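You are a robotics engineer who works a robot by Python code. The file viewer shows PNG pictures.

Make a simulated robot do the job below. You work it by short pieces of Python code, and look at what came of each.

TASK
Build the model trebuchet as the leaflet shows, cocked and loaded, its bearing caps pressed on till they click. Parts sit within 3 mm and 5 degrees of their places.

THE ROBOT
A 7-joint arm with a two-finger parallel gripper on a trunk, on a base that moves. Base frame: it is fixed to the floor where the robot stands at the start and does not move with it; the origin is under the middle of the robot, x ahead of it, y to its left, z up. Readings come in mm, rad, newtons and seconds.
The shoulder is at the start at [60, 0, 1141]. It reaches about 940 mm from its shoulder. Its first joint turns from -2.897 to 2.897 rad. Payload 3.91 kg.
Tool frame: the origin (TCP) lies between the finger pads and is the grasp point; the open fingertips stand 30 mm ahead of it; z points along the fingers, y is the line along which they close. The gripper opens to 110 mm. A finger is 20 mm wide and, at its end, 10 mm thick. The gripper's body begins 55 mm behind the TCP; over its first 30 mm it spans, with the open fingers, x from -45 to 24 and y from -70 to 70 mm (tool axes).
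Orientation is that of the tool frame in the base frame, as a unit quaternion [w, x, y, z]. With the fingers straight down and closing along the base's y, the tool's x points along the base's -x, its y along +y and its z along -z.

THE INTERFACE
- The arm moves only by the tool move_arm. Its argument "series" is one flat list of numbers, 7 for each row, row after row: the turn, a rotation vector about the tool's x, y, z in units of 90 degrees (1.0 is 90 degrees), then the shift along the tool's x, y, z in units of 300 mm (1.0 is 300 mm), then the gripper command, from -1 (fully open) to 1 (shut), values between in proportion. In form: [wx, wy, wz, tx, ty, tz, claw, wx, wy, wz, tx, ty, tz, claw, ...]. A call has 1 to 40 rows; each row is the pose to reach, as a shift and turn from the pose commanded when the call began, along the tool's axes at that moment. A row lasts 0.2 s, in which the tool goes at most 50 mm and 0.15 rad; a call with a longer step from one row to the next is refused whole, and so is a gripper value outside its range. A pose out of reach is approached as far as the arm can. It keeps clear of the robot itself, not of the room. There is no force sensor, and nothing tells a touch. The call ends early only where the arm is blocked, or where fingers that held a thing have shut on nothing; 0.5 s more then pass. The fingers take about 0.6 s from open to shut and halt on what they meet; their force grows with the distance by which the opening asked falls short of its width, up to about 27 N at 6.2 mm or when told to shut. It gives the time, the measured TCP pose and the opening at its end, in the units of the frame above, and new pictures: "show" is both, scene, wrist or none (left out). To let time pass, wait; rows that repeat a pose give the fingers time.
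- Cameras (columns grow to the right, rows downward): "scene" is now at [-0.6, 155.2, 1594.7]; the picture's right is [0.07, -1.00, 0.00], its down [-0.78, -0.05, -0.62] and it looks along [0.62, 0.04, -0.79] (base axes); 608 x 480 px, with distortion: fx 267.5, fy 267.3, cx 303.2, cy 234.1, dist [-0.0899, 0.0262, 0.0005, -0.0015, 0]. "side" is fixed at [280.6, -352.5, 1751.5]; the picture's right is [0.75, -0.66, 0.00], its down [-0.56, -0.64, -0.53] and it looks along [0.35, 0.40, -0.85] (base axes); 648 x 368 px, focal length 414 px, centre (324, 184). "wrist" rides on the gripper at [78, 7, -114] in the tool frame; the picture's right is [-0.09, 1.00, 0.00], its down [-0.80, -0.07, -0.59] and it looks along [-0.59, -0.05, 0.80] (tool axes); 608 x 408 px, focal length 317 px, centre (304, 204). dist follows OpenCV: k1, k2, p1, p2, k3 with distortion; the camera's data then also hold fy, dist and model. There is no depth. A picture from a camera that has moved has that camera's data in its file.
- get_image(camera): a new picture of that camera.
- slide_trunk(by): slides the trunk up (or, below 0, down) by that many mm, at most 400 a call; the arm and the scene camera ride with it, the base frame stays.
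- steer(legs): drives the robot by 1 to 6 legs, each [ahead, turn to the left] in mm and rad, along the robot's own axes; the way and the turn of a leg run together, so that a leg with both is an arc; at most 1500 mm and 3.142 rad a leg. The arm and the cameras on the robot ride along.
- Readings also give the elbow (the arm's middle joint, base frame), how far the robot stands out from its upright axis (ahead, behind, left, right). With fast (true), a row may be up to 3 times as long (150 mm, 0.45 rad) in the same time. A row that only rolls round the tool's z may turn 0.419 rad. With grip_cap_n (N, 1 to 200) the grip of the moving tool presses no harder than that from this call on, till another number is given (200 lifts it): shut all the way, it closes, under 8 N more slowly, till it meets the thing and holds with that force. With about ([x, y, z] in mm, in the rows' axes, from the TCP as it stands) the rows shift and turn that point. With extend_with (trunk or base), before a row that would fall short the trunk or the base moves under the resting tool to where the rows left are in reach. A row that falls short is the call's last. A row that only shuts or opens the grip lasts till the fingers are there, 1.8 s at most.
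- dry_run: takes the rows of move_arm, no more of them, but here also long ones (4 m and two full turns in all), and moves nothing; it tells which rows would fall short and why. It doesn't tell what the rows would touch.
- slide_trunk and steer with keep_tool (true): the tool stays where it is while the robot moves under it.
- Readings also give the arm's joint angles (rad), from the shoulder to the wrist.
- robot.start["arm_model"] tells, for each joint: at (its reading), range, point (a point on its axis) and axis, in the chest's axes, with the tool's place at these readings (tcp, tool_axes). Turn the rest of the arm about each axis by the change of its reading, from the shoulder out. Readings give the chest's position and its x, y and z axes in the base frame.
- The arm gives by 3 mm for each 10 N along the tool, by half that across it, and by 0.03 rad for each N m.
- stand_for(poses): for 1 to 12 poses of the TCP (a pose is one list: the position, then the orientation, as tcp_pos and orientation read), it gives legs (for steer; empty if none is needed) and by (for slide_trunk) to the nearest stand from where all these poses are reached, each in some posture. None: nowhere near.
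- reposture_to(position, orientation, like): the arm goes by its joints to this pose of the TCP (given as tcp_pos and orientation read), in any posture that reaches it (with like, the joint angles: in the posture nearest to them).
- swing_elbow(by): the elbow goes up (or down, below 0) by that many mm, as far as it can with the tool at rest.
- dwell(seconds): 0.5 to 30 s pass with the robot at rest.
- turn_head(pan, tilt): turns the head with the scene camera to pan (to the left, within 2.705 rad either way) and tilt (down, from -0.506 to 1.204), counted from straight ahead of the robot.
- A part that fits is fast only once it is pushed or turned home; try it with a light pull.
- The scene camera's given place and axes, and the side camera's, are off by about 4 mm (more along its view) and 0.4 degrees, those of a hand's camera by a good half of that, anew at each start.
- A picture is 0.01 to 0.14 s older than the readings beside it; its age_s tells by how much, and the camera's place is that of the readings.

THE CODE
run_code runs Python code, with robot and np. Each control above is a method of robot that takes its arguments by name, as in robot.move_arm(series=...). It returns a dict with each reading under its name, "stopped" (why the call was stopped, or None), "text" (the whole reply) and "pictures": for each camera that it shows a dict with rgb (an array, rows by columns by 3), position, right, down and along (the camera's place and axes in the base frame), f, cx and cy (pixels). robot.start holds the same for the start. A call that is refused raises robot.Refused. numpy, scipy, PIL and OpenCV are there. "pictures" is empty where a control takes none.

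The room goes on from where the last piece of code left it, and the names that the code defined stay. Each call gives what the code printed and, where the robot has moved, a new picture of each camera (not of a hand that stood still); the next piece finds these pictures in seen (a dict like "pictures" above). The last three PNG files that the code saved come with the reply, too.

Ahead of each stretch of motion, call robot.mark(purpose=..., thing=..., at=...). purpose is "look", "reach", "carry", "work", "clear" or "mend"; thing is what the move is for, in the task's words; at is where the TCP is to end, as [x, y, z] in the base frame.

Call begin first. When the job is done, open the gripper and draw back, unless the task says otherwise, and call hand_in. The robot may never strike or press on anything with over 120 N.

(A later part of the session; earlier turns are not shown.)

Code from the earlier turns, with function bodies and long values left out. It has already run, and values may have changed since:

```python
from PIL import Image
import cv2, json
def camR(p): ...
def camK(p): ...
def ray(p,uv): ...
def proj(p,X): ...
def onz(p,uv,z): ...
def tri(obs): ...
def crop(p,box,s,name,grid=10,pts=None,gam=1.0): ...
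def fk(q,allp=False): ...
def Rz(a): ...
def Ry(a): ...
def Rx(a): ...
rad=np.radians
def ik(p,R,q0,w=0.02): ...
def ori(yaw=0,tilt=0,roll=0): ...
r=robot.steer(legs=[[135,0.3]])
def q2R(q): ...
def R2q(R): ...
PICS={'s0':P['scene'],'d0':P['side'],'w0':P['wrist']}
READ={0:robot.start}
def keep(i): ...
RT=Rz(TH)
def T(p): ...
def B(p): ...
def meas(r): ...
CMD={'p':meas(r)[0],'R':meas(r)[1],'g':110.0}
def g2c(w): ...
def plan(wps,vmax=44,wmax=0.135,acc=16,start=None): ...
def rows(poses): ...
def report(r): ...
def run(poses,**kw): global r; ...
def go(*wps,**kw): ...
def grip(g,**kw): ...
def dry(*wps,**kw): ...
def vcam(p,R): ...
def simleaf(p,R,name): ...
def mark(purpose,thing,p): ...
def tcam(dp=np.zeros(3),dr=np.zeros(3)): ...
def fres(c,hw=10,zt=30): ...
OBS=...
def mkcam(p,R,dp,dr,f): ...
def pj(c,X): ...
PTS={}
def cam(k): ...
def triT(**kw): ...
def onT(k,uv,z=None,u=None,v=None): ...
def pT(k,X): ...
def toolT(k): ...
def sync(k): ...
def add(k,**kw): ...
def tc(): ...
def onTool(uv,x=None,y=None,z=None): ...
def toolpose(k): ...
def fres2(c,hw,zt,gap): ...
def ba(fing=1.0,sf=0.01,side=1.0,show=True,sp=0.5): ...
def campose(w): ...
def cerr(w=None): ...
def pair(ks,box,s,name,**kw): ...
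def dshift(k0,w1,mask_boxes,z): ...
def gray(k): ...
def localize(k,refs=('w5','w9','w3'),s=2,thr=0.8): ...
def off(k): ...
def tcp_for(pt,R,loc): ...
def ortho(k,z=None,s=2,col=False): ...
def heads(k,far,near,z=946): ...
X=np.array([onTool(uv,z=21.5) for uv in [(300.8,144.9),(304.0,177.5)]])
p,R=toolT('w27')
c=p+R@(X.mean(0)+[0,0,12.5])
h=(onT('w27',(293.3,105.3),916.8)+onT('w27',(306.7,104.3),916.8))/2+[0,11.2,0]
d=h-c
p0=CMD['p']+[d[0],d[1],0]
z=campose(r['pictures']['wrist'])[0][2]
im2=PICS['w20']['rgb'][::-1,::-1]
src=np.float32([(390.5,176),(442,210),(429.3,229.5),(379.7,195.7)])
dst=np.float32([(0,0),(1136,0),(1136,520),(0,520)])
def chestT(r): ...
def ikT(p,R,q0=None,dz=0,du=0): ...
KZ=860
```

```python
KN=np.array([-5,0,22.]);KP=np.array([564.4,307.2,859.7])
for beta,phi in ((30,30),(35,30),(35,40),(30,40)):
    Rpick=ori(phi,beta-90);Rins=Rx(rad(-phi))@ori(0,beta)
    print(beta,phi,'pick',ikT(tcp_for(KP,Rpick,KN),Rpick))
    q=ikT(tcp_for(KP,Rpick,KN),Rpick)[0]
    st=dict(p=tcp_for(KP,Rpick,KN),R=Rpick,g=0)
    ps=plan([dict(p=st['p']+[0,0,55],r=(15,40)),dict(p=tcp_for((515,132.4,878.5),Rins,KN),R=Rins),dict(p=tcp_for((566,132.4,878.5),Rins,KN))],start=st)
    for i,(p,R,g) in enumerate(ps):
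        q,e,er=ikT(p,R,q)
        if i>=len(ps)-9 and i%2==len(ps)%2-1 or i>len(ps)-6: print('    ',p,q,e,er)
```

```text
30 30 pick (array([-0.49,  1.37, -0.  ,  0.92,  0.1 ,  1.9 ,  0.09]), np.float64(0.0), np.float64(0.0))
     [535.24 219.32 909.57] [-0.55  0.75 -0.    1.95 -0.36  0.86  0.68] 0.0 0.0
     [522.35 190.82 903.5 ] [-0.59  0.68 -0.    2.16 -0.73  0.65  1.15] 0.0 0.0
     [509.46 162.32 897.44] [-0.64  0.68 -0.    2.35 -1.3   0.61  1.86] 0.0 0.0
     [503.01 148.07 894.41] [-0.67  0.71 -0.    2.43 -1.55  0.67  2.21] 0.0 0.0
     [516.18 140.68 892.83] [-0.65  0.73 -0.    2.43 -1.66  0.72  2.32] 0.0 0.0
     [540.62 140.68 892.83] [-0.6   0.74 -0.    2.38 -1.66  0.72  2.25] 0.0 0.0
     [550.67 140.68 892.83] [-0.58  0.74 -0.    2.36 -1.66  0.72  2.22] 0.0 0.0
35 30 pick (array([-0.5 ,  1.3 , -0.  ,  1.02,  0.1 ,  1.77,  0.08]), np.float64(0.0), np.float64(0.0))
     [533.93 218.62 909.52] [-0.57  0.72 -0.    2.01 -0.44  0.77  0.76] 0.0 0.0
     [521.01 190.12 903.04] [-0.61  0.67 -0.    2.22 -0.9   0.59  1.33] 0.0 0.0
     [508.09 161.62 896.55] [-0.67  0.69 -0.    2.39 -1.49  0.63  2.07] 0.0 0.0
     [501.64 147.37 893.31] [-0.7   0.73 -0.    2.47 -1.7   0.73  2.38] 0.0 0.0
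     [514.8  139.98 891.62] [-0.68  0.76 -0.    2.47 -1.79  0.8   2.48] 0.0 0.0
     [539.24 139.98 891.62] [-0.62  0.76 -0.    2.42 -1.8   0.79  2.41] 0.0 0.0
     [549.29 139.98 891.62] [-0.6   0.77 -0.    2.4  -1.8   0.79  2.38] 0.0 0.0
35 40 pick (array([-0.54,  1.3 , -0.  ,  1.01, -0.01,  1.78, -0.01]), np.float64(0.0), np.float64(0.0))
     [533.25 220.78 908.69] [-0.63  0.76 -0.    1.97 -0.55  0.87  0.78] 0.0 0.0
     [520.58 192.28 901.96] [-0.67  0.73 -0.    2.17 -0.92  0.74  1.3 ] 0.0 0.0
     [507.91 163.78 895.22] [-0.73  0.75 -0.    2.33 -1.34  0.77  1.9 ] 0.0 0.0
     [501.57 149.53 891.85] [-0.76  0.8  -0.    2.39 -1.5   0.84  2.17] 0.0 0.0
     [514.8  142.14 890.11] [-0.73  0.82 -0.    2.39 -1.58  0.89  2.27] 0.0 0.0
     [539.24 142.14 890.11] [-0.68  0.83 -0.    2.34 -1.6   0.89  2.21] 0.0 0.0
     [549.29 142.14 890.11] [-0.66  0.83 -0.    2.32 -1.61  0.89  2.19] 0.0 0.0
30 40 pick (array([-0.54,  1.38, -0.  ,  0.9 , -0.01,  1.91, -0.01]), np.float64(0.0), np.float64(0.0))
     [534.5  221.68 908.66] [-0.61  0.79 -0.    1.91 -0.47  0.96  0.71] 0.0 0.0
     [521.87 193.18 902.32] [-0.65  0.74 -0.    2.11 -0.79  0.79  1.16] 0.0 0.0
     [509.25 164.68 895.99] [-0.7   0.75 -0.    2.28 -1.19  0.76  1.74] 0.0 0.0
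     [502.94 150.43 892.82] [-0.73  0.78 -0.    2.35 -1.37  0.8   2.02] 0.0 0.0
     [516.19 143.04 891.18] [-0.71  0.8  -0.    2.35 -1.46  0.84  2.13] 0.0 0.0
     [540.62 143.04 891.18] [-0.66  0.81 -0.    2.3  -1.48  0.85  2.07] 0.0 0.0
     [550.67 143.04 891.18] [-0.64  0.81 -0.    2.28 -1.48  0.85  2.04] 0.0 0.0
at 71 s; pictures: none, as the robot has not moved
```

```python
Rpick=ori(35,-55);Rins=Rx(rad(-35))@ori(0,35)
pg=tcp_for(KP,Rpick,KN);pre=pg-Rpick[:,2]*28+[0,0,6]
p0=CMD['p'].copy()
wps=[dict(p=p0+[0,0,15],v=20),dict(p=(p0[0],p0[1],1030),r=(25,40)),dict(p=pre-Rpick[:,2]*25+[0,-10,55],R=Rpick,g=40,r=(60,25)),dict(p=pre,v=25)]
for p,R,g in plan(wps): print(p,p+R@[0,0,30])
dry(*wps)
mark('reach','the trigger pin',pg)
go(*wps)
```

```text
[562.12  23.95 982.38] [562.12  23.95 952.38]
[ 562.12   23.95 1005.53] [562.12  23.95 975.53]
[ 565.32   43.5  1025.31] [564.39  41.85 995.37]
[ 570.14   72.93 1020.07] [567.65  68.89 990.45]
[ 574.96  102.36 1014.11] [570.74  96.12 985.07]
[ 579.78  131.78 1008.15] [573.68 123.56 979.95]
[ 584.6   161.21 1002.18] [576.5  151.24 975.07]
[589.42 190.63 996.22] [579.25 179.2  970.41]
[594.24 220.06 990.26] [581.95 207.45 965.97]
[599.06 249.48 984.29] [584.63 236.02 961.7 ]
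[603.88 278.91 978.33] [587.33 264.92 957.58]
[608.13 307.21 970.99] [589.6  293.03 952.14]
[608.4  328.53 953.04] [588.4  314.42 935.7 ]
[603.12 329.83 929.57] [582.99 315.74 912.36]
[597.94 329.29 908.13] [577.81 315.2  890.92]
[595.6  329.05 898.47] [575.47 314.95 881.27]
16 rows
every row is in reach
t 75.1 stop None | p [596.84 328.62 899.  ] err [ 1.24 -0.43  0.53] rot err deg [ 0.06  0.07 -0.06] | w 40.8 q [-0.61  1.34 -0.22  0.88  0.2   1.9  -0.06] chest z 1140.6
at 75 s; pictures: scene, wrist, side
```

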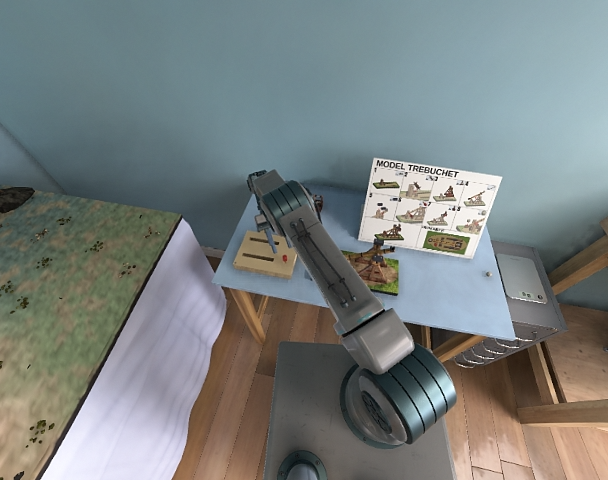

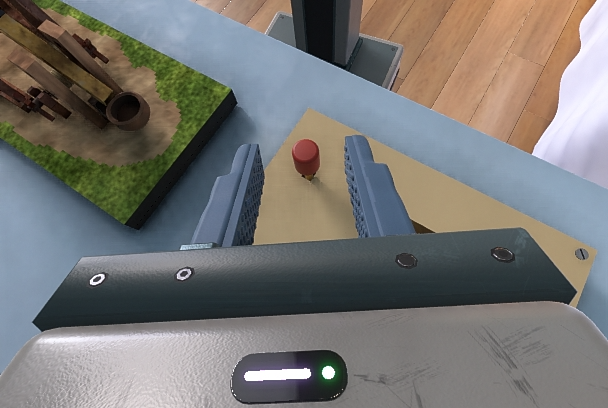

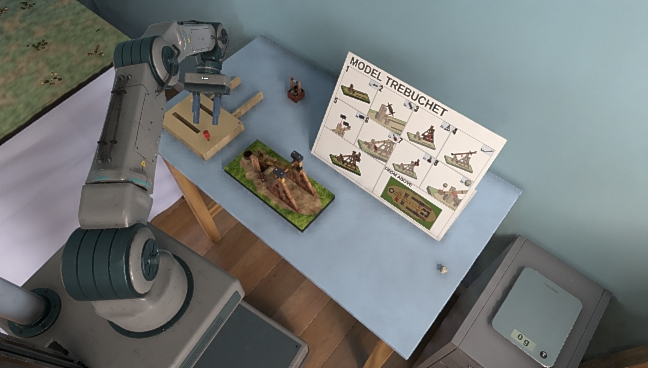

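```python
keep(31);cerr(PICS['w31'])
crop(PICS['w31'],(282,130,332,190),16,'a.png',gam=0.7,grid=5)
crop(PICS['w31'],(0,0,250,240),5,'b.png',gam=0.55)
crop(PICS['w31'],(565,238,600,270),16,'c.png',gam=0.7,grid=5)
```

```text
cam pose [595.36 328.81 898.95] err [-0.24 -0.23  0.48] [0.12 0.   0.04]
at 75 s; pictures: a.png, b.png, c.png
```

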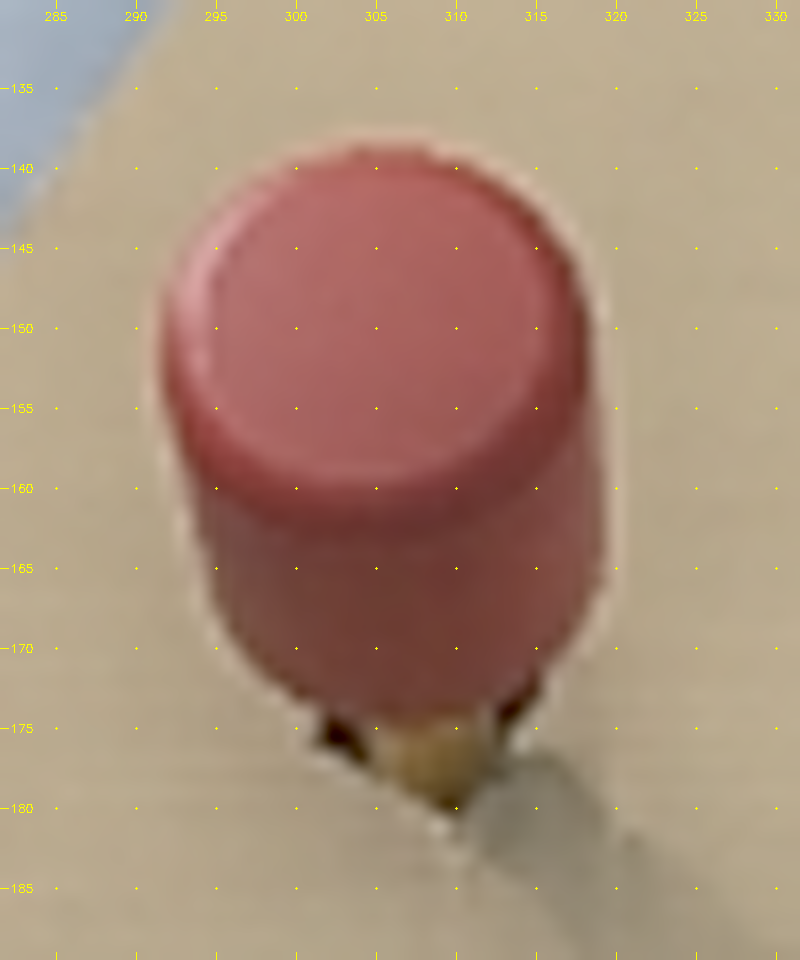

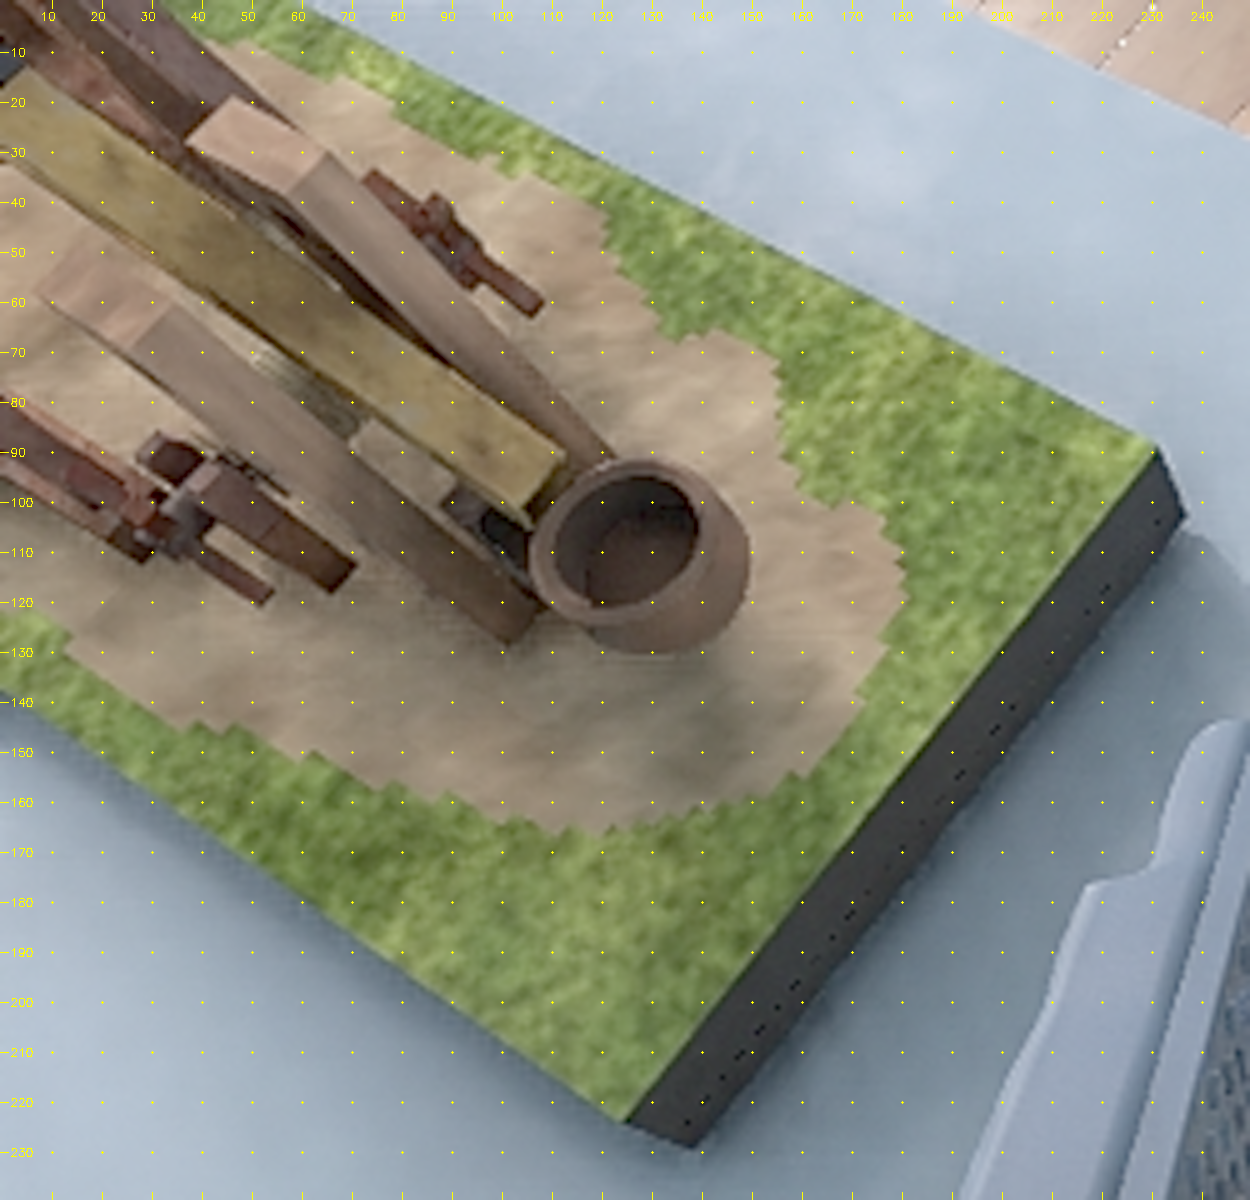

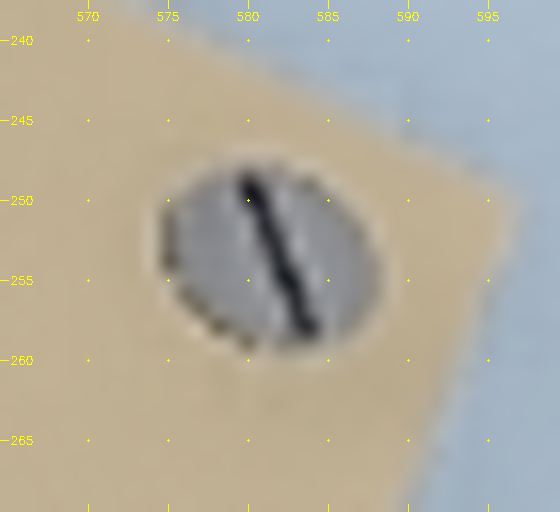

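```python
add('w31',NL=(231,88.5),FL=(124,224),screw2=(581.7,253.4),pinfoot=(308.3,173.8),post1a=(36.7,28),post1d=(45.3,18.7),post1c=(65.3,29.5),post1b=(56.7,39),post2c=(34,59.8),post2b=(24.6,70.2))
OBS['pinfoot']['w1']=(594.2,85.4)
ba(show=False);ZB=PTS['FR'][2]
print({k:PTS[k] for k in ['FR','FRb','pinfoot','hole','hole2','post1a','post1b','post1c','post1d','post2b','post2c']},toolT('w31')[0],off('w31'))
pf=PTS['pinfoot'];print([onT('w31',uv,pf[2]) for uv in [(300.7,175.7),(309.8,181),(315.8,172.3)]])
for z in (869,871,873): print(z,onT('w31',(305,149.4),z),onT('w31',(291.4,152.5),z-2),onT('w31',(318.6,150),z-2),onT('w31',(307.5,174.9),z-20))
print('holes',[onT('w6',uv,u=PTS['post1c'][0]) for uv in [(378.3,161),(399,159.3),(403,168.8),(381.8,171)]],[onT('w6',uv,u=PTS['post2c'][0]) for uv in [(375.3,216.5),(393,215.2),(396.3,226.7),(378.5,227.7)]])
print('cup',onT('w31',(125,108),u=593.3),onT('w31',(125,108),850),triT(w31=(125,108),d1=(247.5,153)))
```

```text
cost 87.7 dp [-0.21  1.21  0.55] dr [-0.06 -0.31  0.17] df,hw,zt,gap [-0.   -0.23  0.67  1.33]
{'FR': array([657.34, -74.27, 820.88]), 'FRb': array([657.98, -73.67, 800.66]), 'pinfoot': array([564.57, 306.61, 832.24]), 'hole': array([577.58, 132.92, 876.86]), 'hole2': array([603.94, 132.81, 876.54]), 'post1a': array([585.09, 123.52, 887.36]), 'post1b': array([585.07, 141.76, 887.27]), 'post1c': array([577.15, 141.77, 887.4 ]), 'post1d': array([577.01, 123.33, 887.44]), 'post2b': array([611.1 , 141.56, 887.21]), 'post2c': array([603.1 , 141.39, 887.36])} [595.95 327.41 899.4 ] [ 0.35 -1.64  0.92]
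[array([568.61, 302.7 , 832.24]), array([568.79, 310.  , 832.24]), array([561.4 , 310.18, 832.24])]
869 [565.67 307.34 869.  ] [570.36 300.97 867.  ] [561.34 313.56 867.  ] [571.44 311.08 849.  ]
871 [566.5  308.03 871.  ] [571.12 301.73 869.  ] [562.21 314.15 869.  ] [572.11 311.65 851.  ]
873 [567.33 308.71 873.  ] [571.88 302.48 871.  ] [563.08 314.75 871.  ] [572.78 312.21 853.  ]
holes [array([577.15, 129.18, 874.06]), array([577.15, 136.49, 874.18]), array([577.15, 136.26, 880.73]), array([577.15, 129.06, 880.94])] [array([603.1 , 129.03, 873.93]), array([603.1 , 136.16, 874.01]), array([603.1 , 135.83, 881.06]), array([603.1 , 129.  , 880.83])]
cup [593.3  178.48 852.77] [592.69 175.58 850.  ] (array([593.34, 177.61, 852.05]), [[-0.3, 0.1], [-0.1, 0.0]])
at 75 s; pictures: none, as the robot has not moved
```

```python
KP=np.array([565.1,306.7,858.5]);o=off('w31')
go(dict(p=tcp_for(KP,Rpick,KN)-o,v=16,g=30),show='wrist');cerr()
PICS['w32']=r['pictures']['wrist'];READ[32]=r
grip(0)
```

```text
t 76.0 stop None | p [576.36 317.09 875.1 ] err [-0.8   0.06  0.81] rot err deg [-0.02  0.21  0.1 ] | w 29.8 q [-0.62  1.32 -0.21  1.    0.2   1.8  -0.07] chest z 1140.6
  cam pose [576.69 316.68 874.86] err [-0.47 -0.35  0.57] [0.05 0.11 0.05]
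t 76.9 stop None | p [576.52 316.86 875.2 ] err [-0.64 -0.17  0.91] rot err deg [-0.02  0.21  0.1 ] | w 14.5 q [-0.62  1.32 -0.21  1.    0.2   1.8  -0.07] chest z 1140.6
at 77 s; pictures: scene, wrist, side
```

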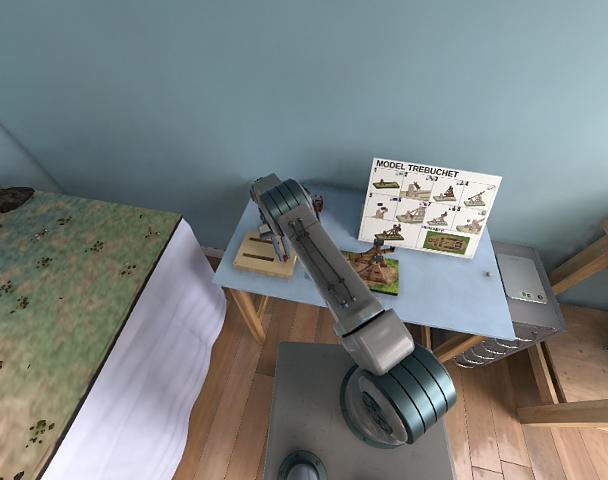

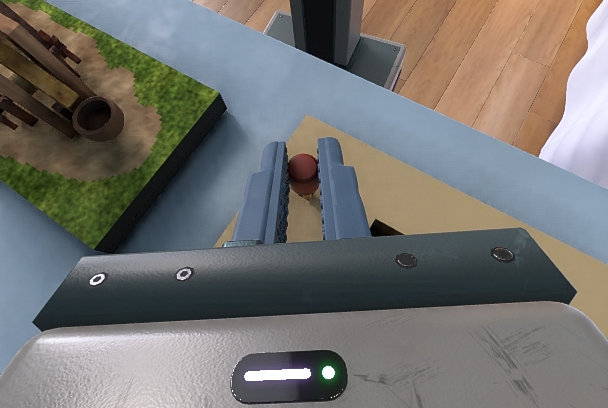

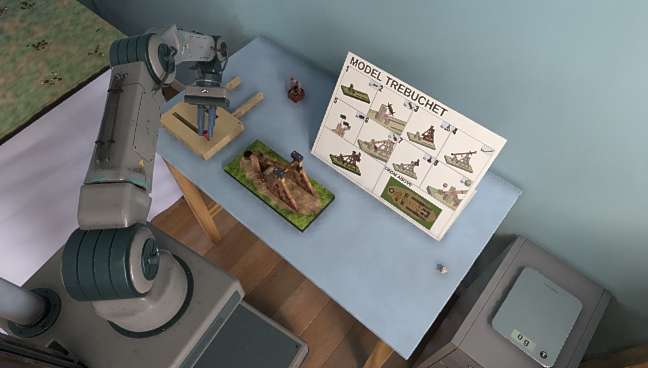

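```python
keep(33)
DP=np.array([-np.cos(rad(35)),0,np.sin(rad(35))])
Rins=Rz(rad(-0.25))@Rx(rad(-35))@ori(0,35)
pre=tcp_for((513,133,877.3),Rins,KN)
p0=CMD['p'].copy()
wps=[dict(p=p0+[0,0,34],v=16),dict(p=p0+[0,0,62],r=(25,40)),dict(p=pre,R=Rins)]
for p,R,g in plan(wps,wmax=0.12,vmax=39): print(p,p+R@(KN+56*DP))
dry(*wps)
mark('carry','the trigger pin',tcp_for((566,132.7,877.5),Rins,KN))
go(*wps,wmax=0.12,vmax=39)
```

```text
[577.16 317.03 885.15] [564.75 308.34 812.43]
[577.16 317.03 900.5 ] [564.75 308.34 827.79]
[577.04 316.77 917.64] [564.8  308.07 844.9 ]
[572.88 307.76 933.03] [566.55 299.05 859.54]
[566.96 294.91 930.41] [569.11 286.18 856.68]
[561.03 282.06 927.  ] [571.64 273.31 854.  ]
[555.1  269.21 923.58] [574.02 260.44 852.29]
[549.18 256.35 920.17] [576.16 247.57 851.53]
[543.25 243.5  916.75] [577.94 234.69 851.67]
[537.32 230.65 913.34] [579.26 221.82 852.67]
[531.39 217.8  909.92] [580.03 208.94 854.48]
[525.47 204.95 906.51] [580.14 196.06 857.02]
[519.54 192.1  903.09] [579.54 183.19 860.22]
[513.61 179.25 899.68] [578.14 170.31 863.99]
[507.69 166.4  896.26] [575.88 157.44 868.23]
[501.92 153.9  892.94] [572.82 144.91 872.71]
[497.99 145.38 890.67] [570.23 136.38 875.91]
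[496.32 141.76 889.71] [569.   132.76 877.3 ]
17 rows
every row is in reach
t 80.8 stop None | p [494.58 143.16 890.5 ] err [-1.74  1.4   0.79] rot err deg [-0.29  0.17  0.08] | w 13.6 q [-1.61  1.16 -0.89  2.46  0.15  0.03  0.82] chest z 1141.8
at 81 s; pictures: scene, wrist, side
```

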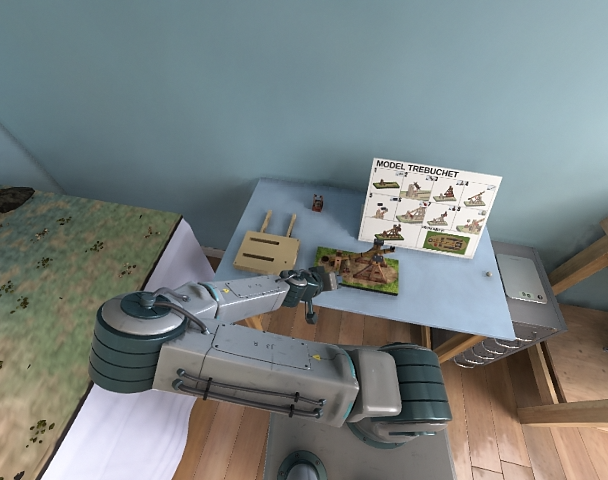

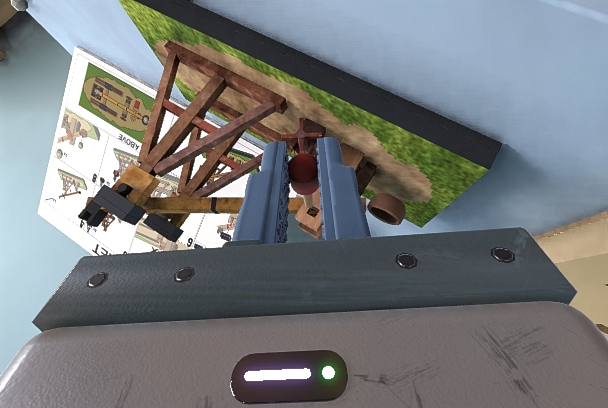

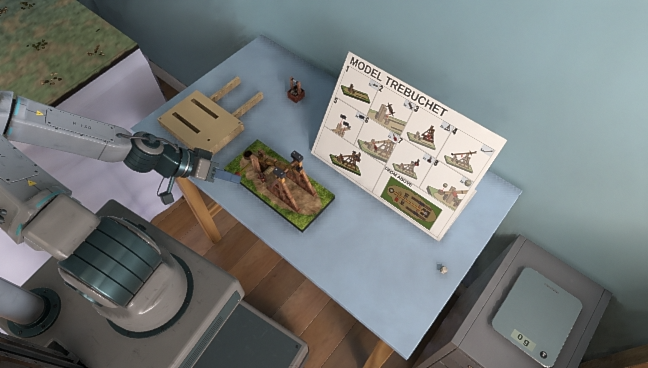

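```python
keep(34);cerr(PICS['w34']);print(r['elbow'],r['stands out'])
pair(['w32','w33','w34'],(283,145,330,240),11,'a.png',gam=0.5,grid=5)
crop(PICS['w34'],(70,130,260,255),7,'b.png',gam=0.55)
crop(PICS['w34'],(340,110,520,240),7,'c.png',gam=0.55)
```

```text
cam pose [496.45 142.47 891.21] err [0.13 0.7  1.5 ] [-0.24  0.02  0.14]
[100.7, 386.9, 1268.9] [403.0, 250.0, 440.0, 258.0]
at 81 s; pictures: a.png, b.png, c.png
```

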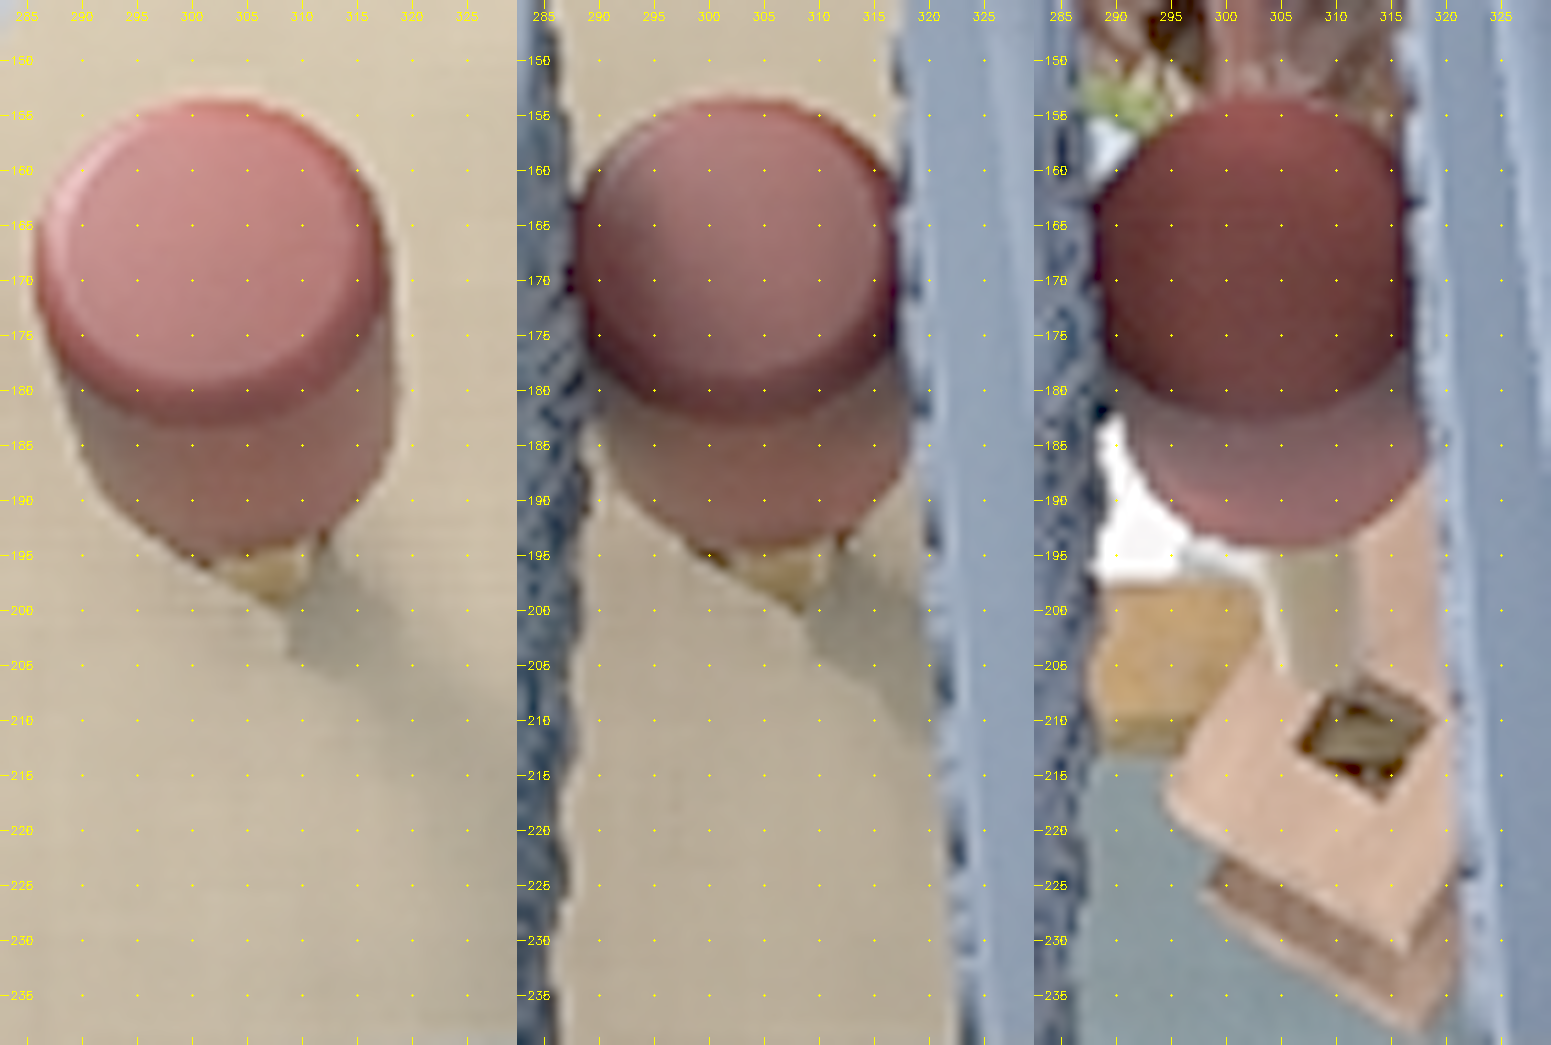

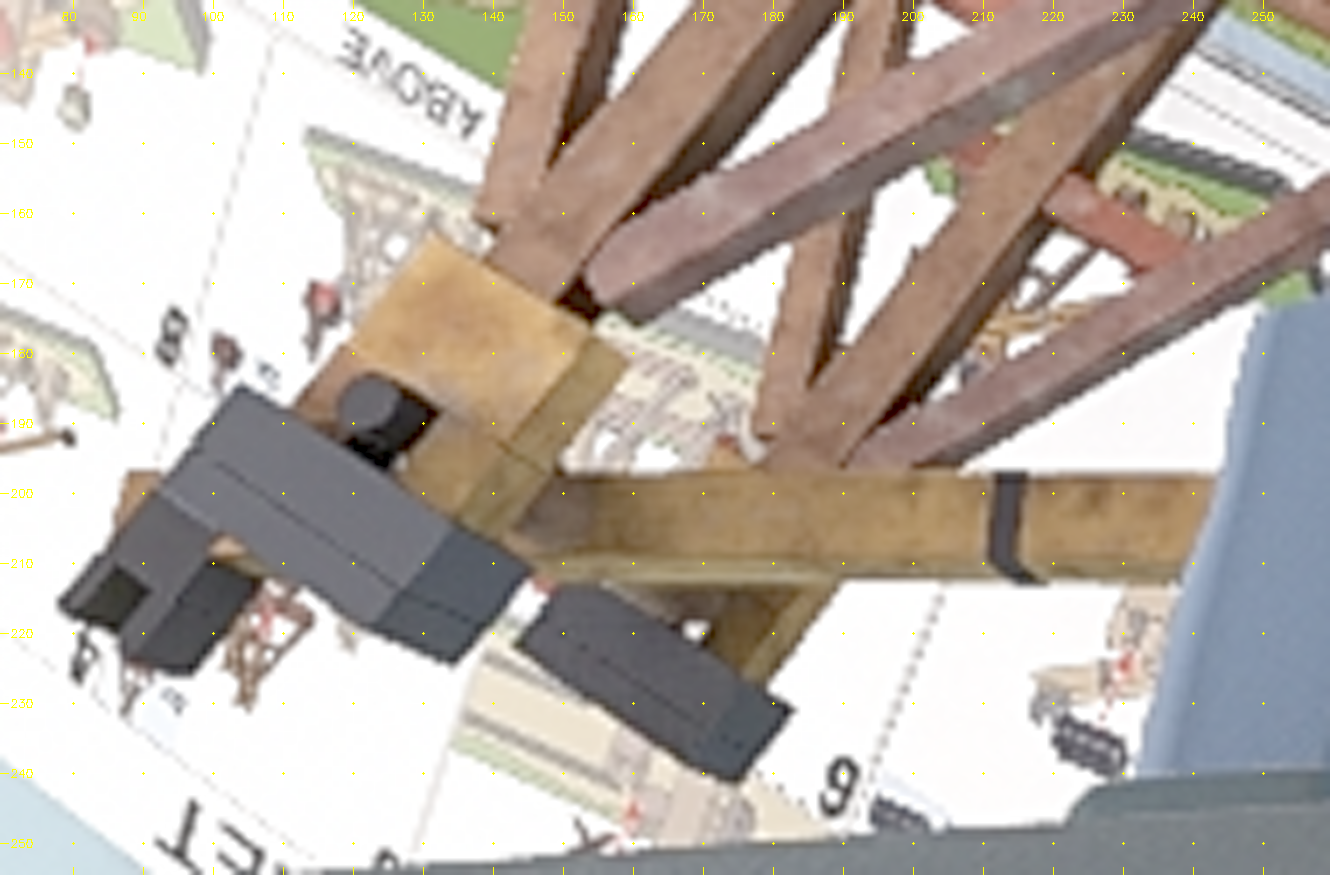

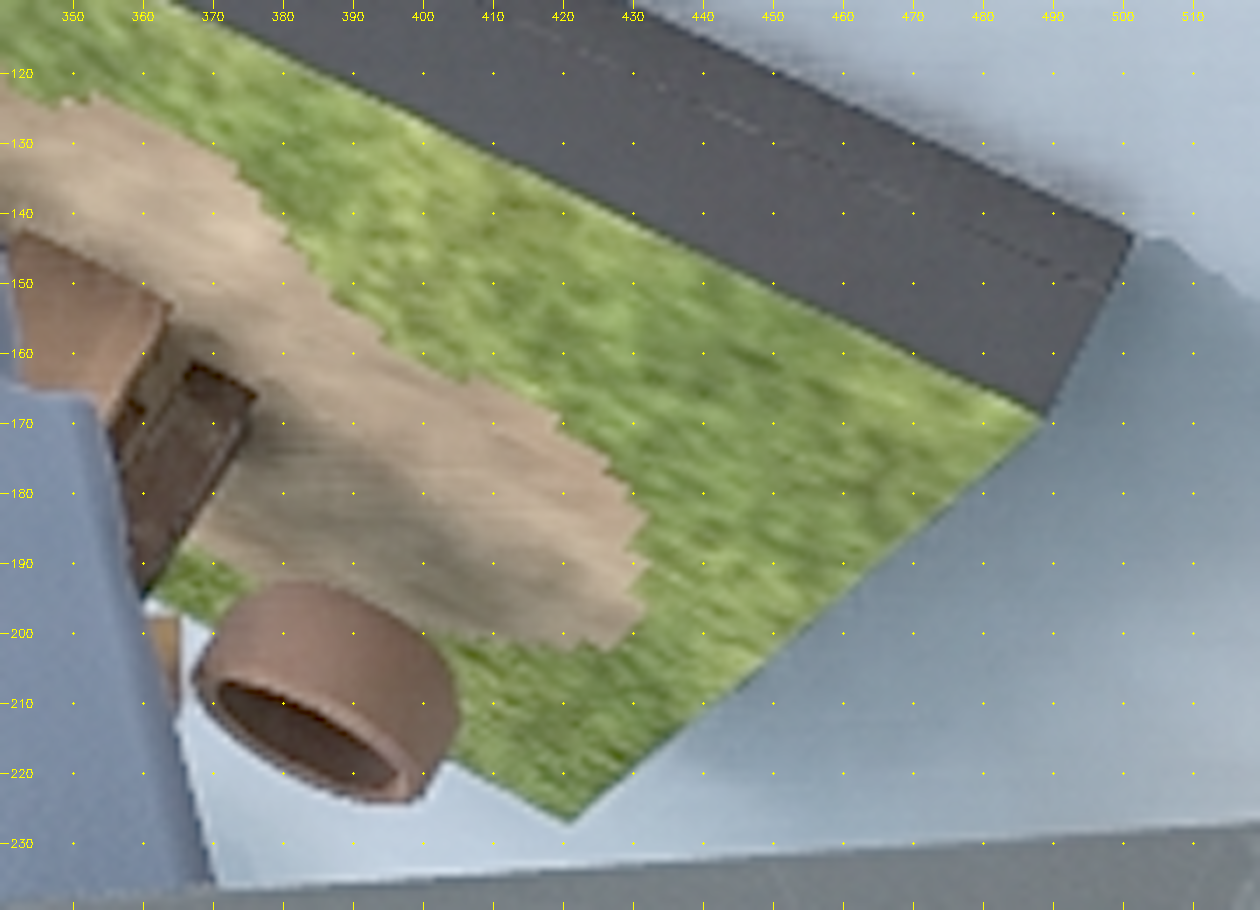

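```python
add('w34',NL=(489,169.5),FL=(421,227.3),hole=(312.8,211.6),post1d=(293.8,218.3),post1c=(316.3,231.3),post2c=(317.6,238.8),cupr=(384,214.3))
add('w31',cupr=(125,108))
OBS['post2c'].pop('w34');OBS['post1d'].pop('w34');OBS['post1c'].pop('w34')
ba(show=False);ZB=PTS['FR'][2]
print({k:PTS[k] for k in ['FR','FRb','pinfoot','hole','hole2','post1a','post1c','post2c','cupr']},toolT('w34')[0],off('w34'))
print([pT('w34',PTS[k])[0] for k in ['hole','hole2','post1a','post1b','post1c','post1d','post2b','post2c']])
for s in (-11,-9,9,11,26,47,51,55): print(s,pj(tc(),KN+s*DP),pj(tc(),KN+s*DP+np.array([-DP[2],0,DP[0]])*(8 if s<12 else 3)))
p,R=toolT('w34');print('knob',p+R@KN,'dir',R@DP*100,'tip',p+R@(KN+51*DP))
print('socket in tool',[ (lambda p,R:R.T@(PTS['pinfoot']-p))(*toolT(k)) for k in ('w32','w33')], onT('w32',(308,200.5),PTS['pinfoot'][2]),onT('w31',(309.8,181),PTS['pinfoot'][2]))
crop(PICS['w34'],(288,185,328,240),20,'a.png',gam=0.8,grid=5)
pair(['d34'],(222,150,272,200),14,'b.png',gam=0.6,grid=5,pts=pT('d1',[p+R@(KN+s*DP) for s in (-11,11,51)]))
```

```text
cost 94.5 dp [-0.19  1.22  1.05] dr [-0.05 -0.33  0.17] df,hw,zt,gap [-0.   -0.22  1.05  1.32]
{'FR': array([657.38, -74.2 , 820.4 ]), 'FRb': array([658.01, -73.61, 800.2 ]), 'pinfoot': array([564.59, 306.84, 831.8 ]), 'hole': array([577.24, 132.89, 877.11]), 'hole2': array([603.94, 132.94, 876.11]), 'post1a': array([585.12, 123.68, 886.86]), 'post1c': array([577.19, 141.92, 886.9 ]), 'post2c': array([603.13, 141.55, 886.86]), 'cupr': array([592.62, 175.43, 849.07])} [495.95 140.96 890.93] [-0.38 -0.81  1.22]
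[array([312.71, 211.12]), array([315.18, 220.2 ]), array([295.13, 219.22]), array([316.98, 232.03]), array([316.46, 229.51]), array([293.64, 216.03]), array([318.05, 239.52]), array([317.39, 237.37])]
-11 [[301.66 165.44]] [[302.55 181.35]]
-9 [[302.   167.25]] [[302.89 182.99]]
9 [[304.76 181.7 ]] [[305.6  196.02]]
11 [[305.04 183.12]] [[305.87 197.31]]
26 [[306.9  192.86]] [[307.19 197.77]]
47 [[309.07 204.2 ]] [[309.34 208.68]]
51 [[309.43 206.12]] [[309.7  210.52]]
55 [[309.78 207.96]] [[310.05 212.29]]
knob [512.63 132.17 878.54] dir [100.    -0.25  -0.09] tip [563.63 132.04 878.5 ]
socket in tool [array([-26.46,  -1.29,  37.41]), array([-26.52,  -0.99,  37.47])] [567.63 310.98 831.8 ] [568.81 310.25 831.8 ]
at 81 s; pictures: a.png, b.png
```

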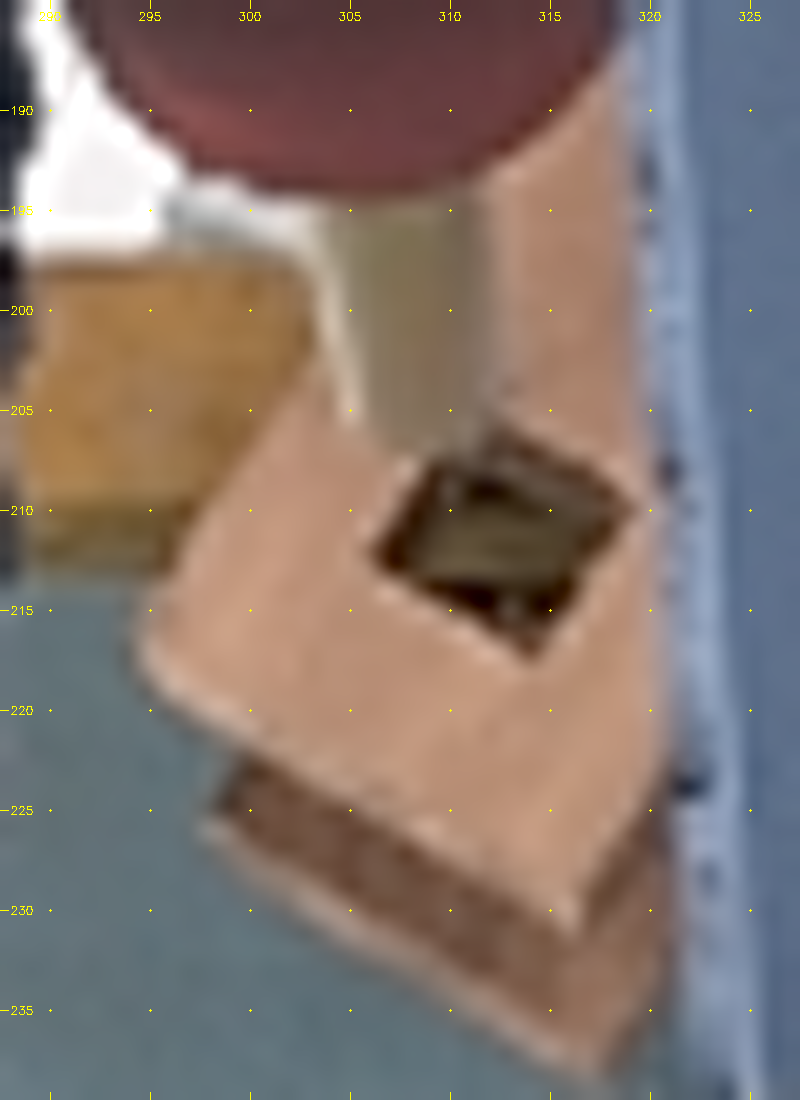

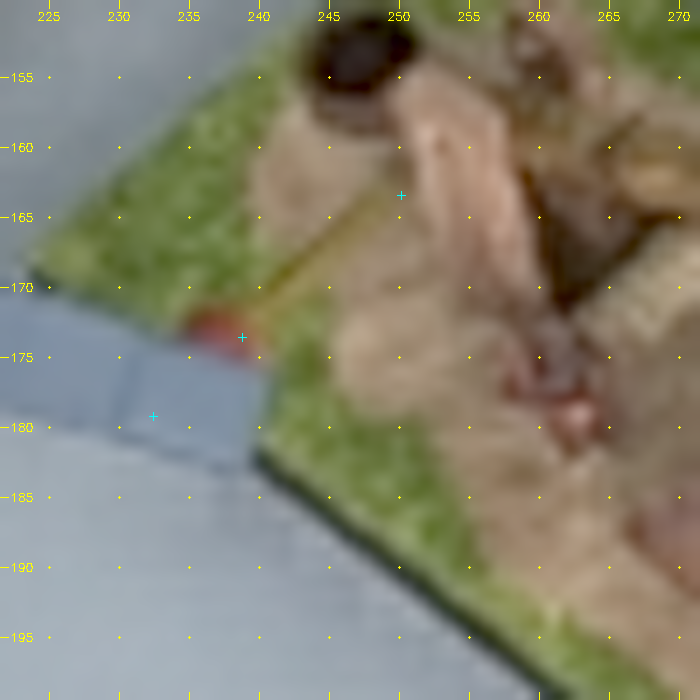

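```python
p0=CMD['p'].copy()
go(dict(p=p0+[13,1.35,-1.6],v=7),show='wrist');cerr()
PICS['w35']=r['pictures']['wrist'];READ[35]=r
pair(['w34','w35'],(290,185,326,240),18,'a.png',gam=0.8,grid=5)
```

```text
t 81.7 stop None | p [509.69 142.77 889.1 ] err [ 0.37 -0.34  0.99] rot err deg [-0.37  0.34 -0.12] | w 13.6 q [-1.57  1.16 -0.9   2.43  0.14  0.03  0.81] chest z 1141.8
  cam pose [509.56 142.27 890.14] err [ 0.24 -0.85  2.03] [-0.37  0.18  0.05]
at 82 s; pictures: scene, wrist, side, a.png
```

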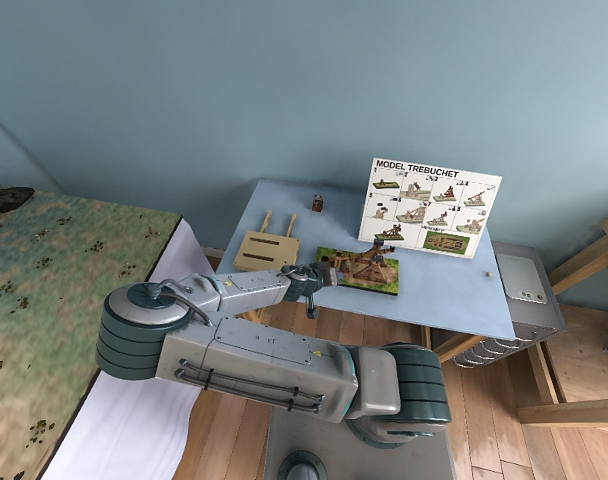

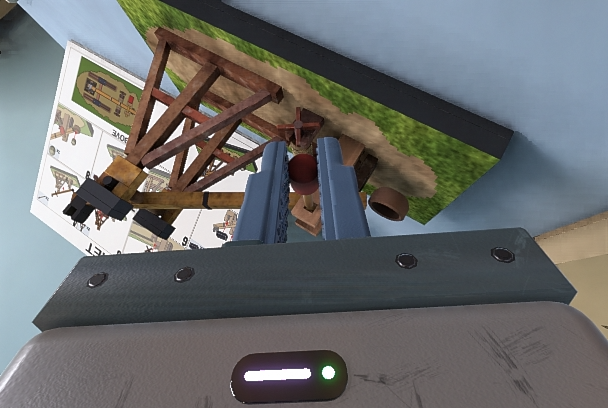

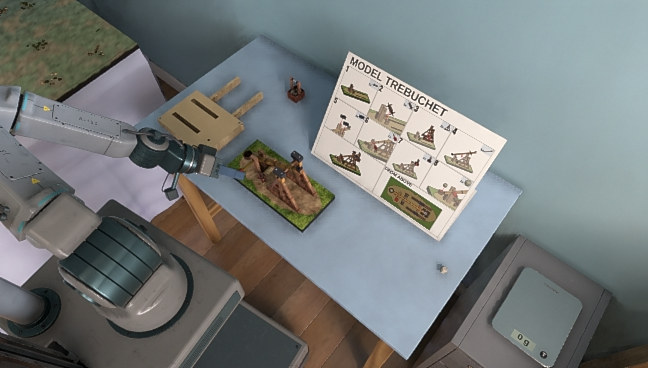

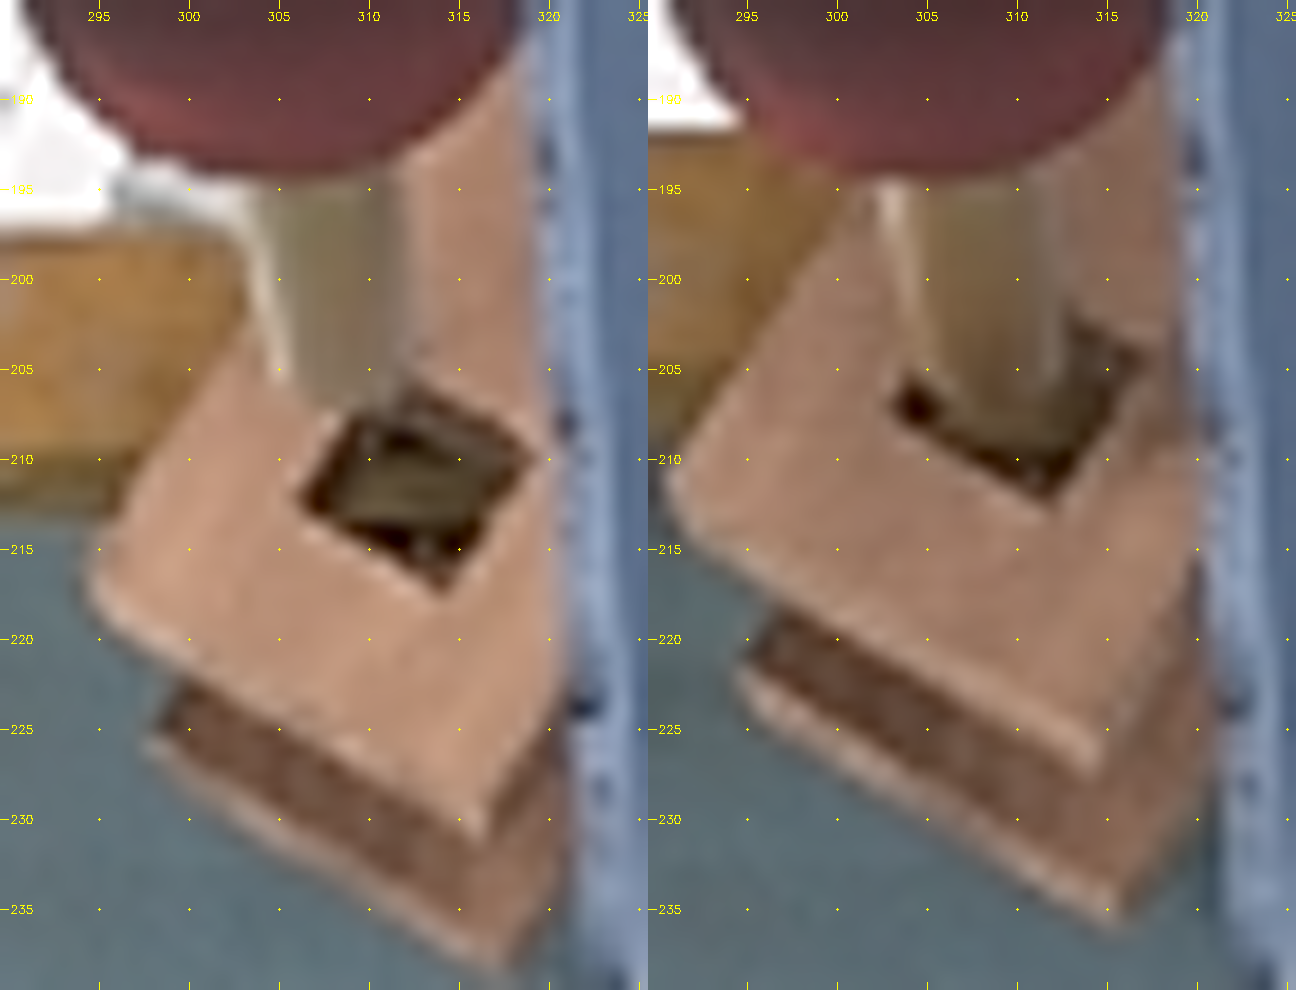

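```python
E=np.array([onT('w34',uv,u=588) for uv in [(160,209),(290,209.5),(160,197.3),(290,197.5)]]);print(E)
d=E[1]-E[0];n=np.array([0,-d[2],d[1]])/np.linalg.norm(d);gap=(np.array([588,132.95,877.15])-E[0])@n;print('beam angle',np.degrees(np.arctan2(-d[2],d[1])),'pin axis above beam',gap)
assert gap>3.0
mark('work','the trigger pin',CMD['p']+[42,0,0])
p0=CMD['p'].copy()
go(dict(p=p0+[1.5,0.55,-0.4],v=3,r=1),dict(p=p0+[24,0.45,-0.4],v=7),show='wrist');cerr()
PICS['w36']=r['pictures']['wrist'];READ[36]=r
pair(['w35','w36'],(280,150,330,240),12,'a.png',gam=0.7,grid=5)
```

```text
[[588.    30.48 932.54]
 [588.   115.77 882.07]
 [588.    24.27 925.3 ]
 [588.   110.69 874.26]]
beam angle 30.61410449329769 pin axis above beam 4.514369647743629
t 82.8 stop None | p [533.78 142.82 888.4 ] err [ 0.46 -0.74  0.69] rot err deg [-0.37  0.34 -0.12] | w 13.6 q [-1.51  1.17 -0.91  2.38  0.12  0.03  0.78] chest z 1141.8
  cam pose [535.35 144.38 888.69] err [2.03 0.81 0.98] [-0.27  0.23  0.06]
at 83 s; pictures: scene, wrist, side, a.png
```

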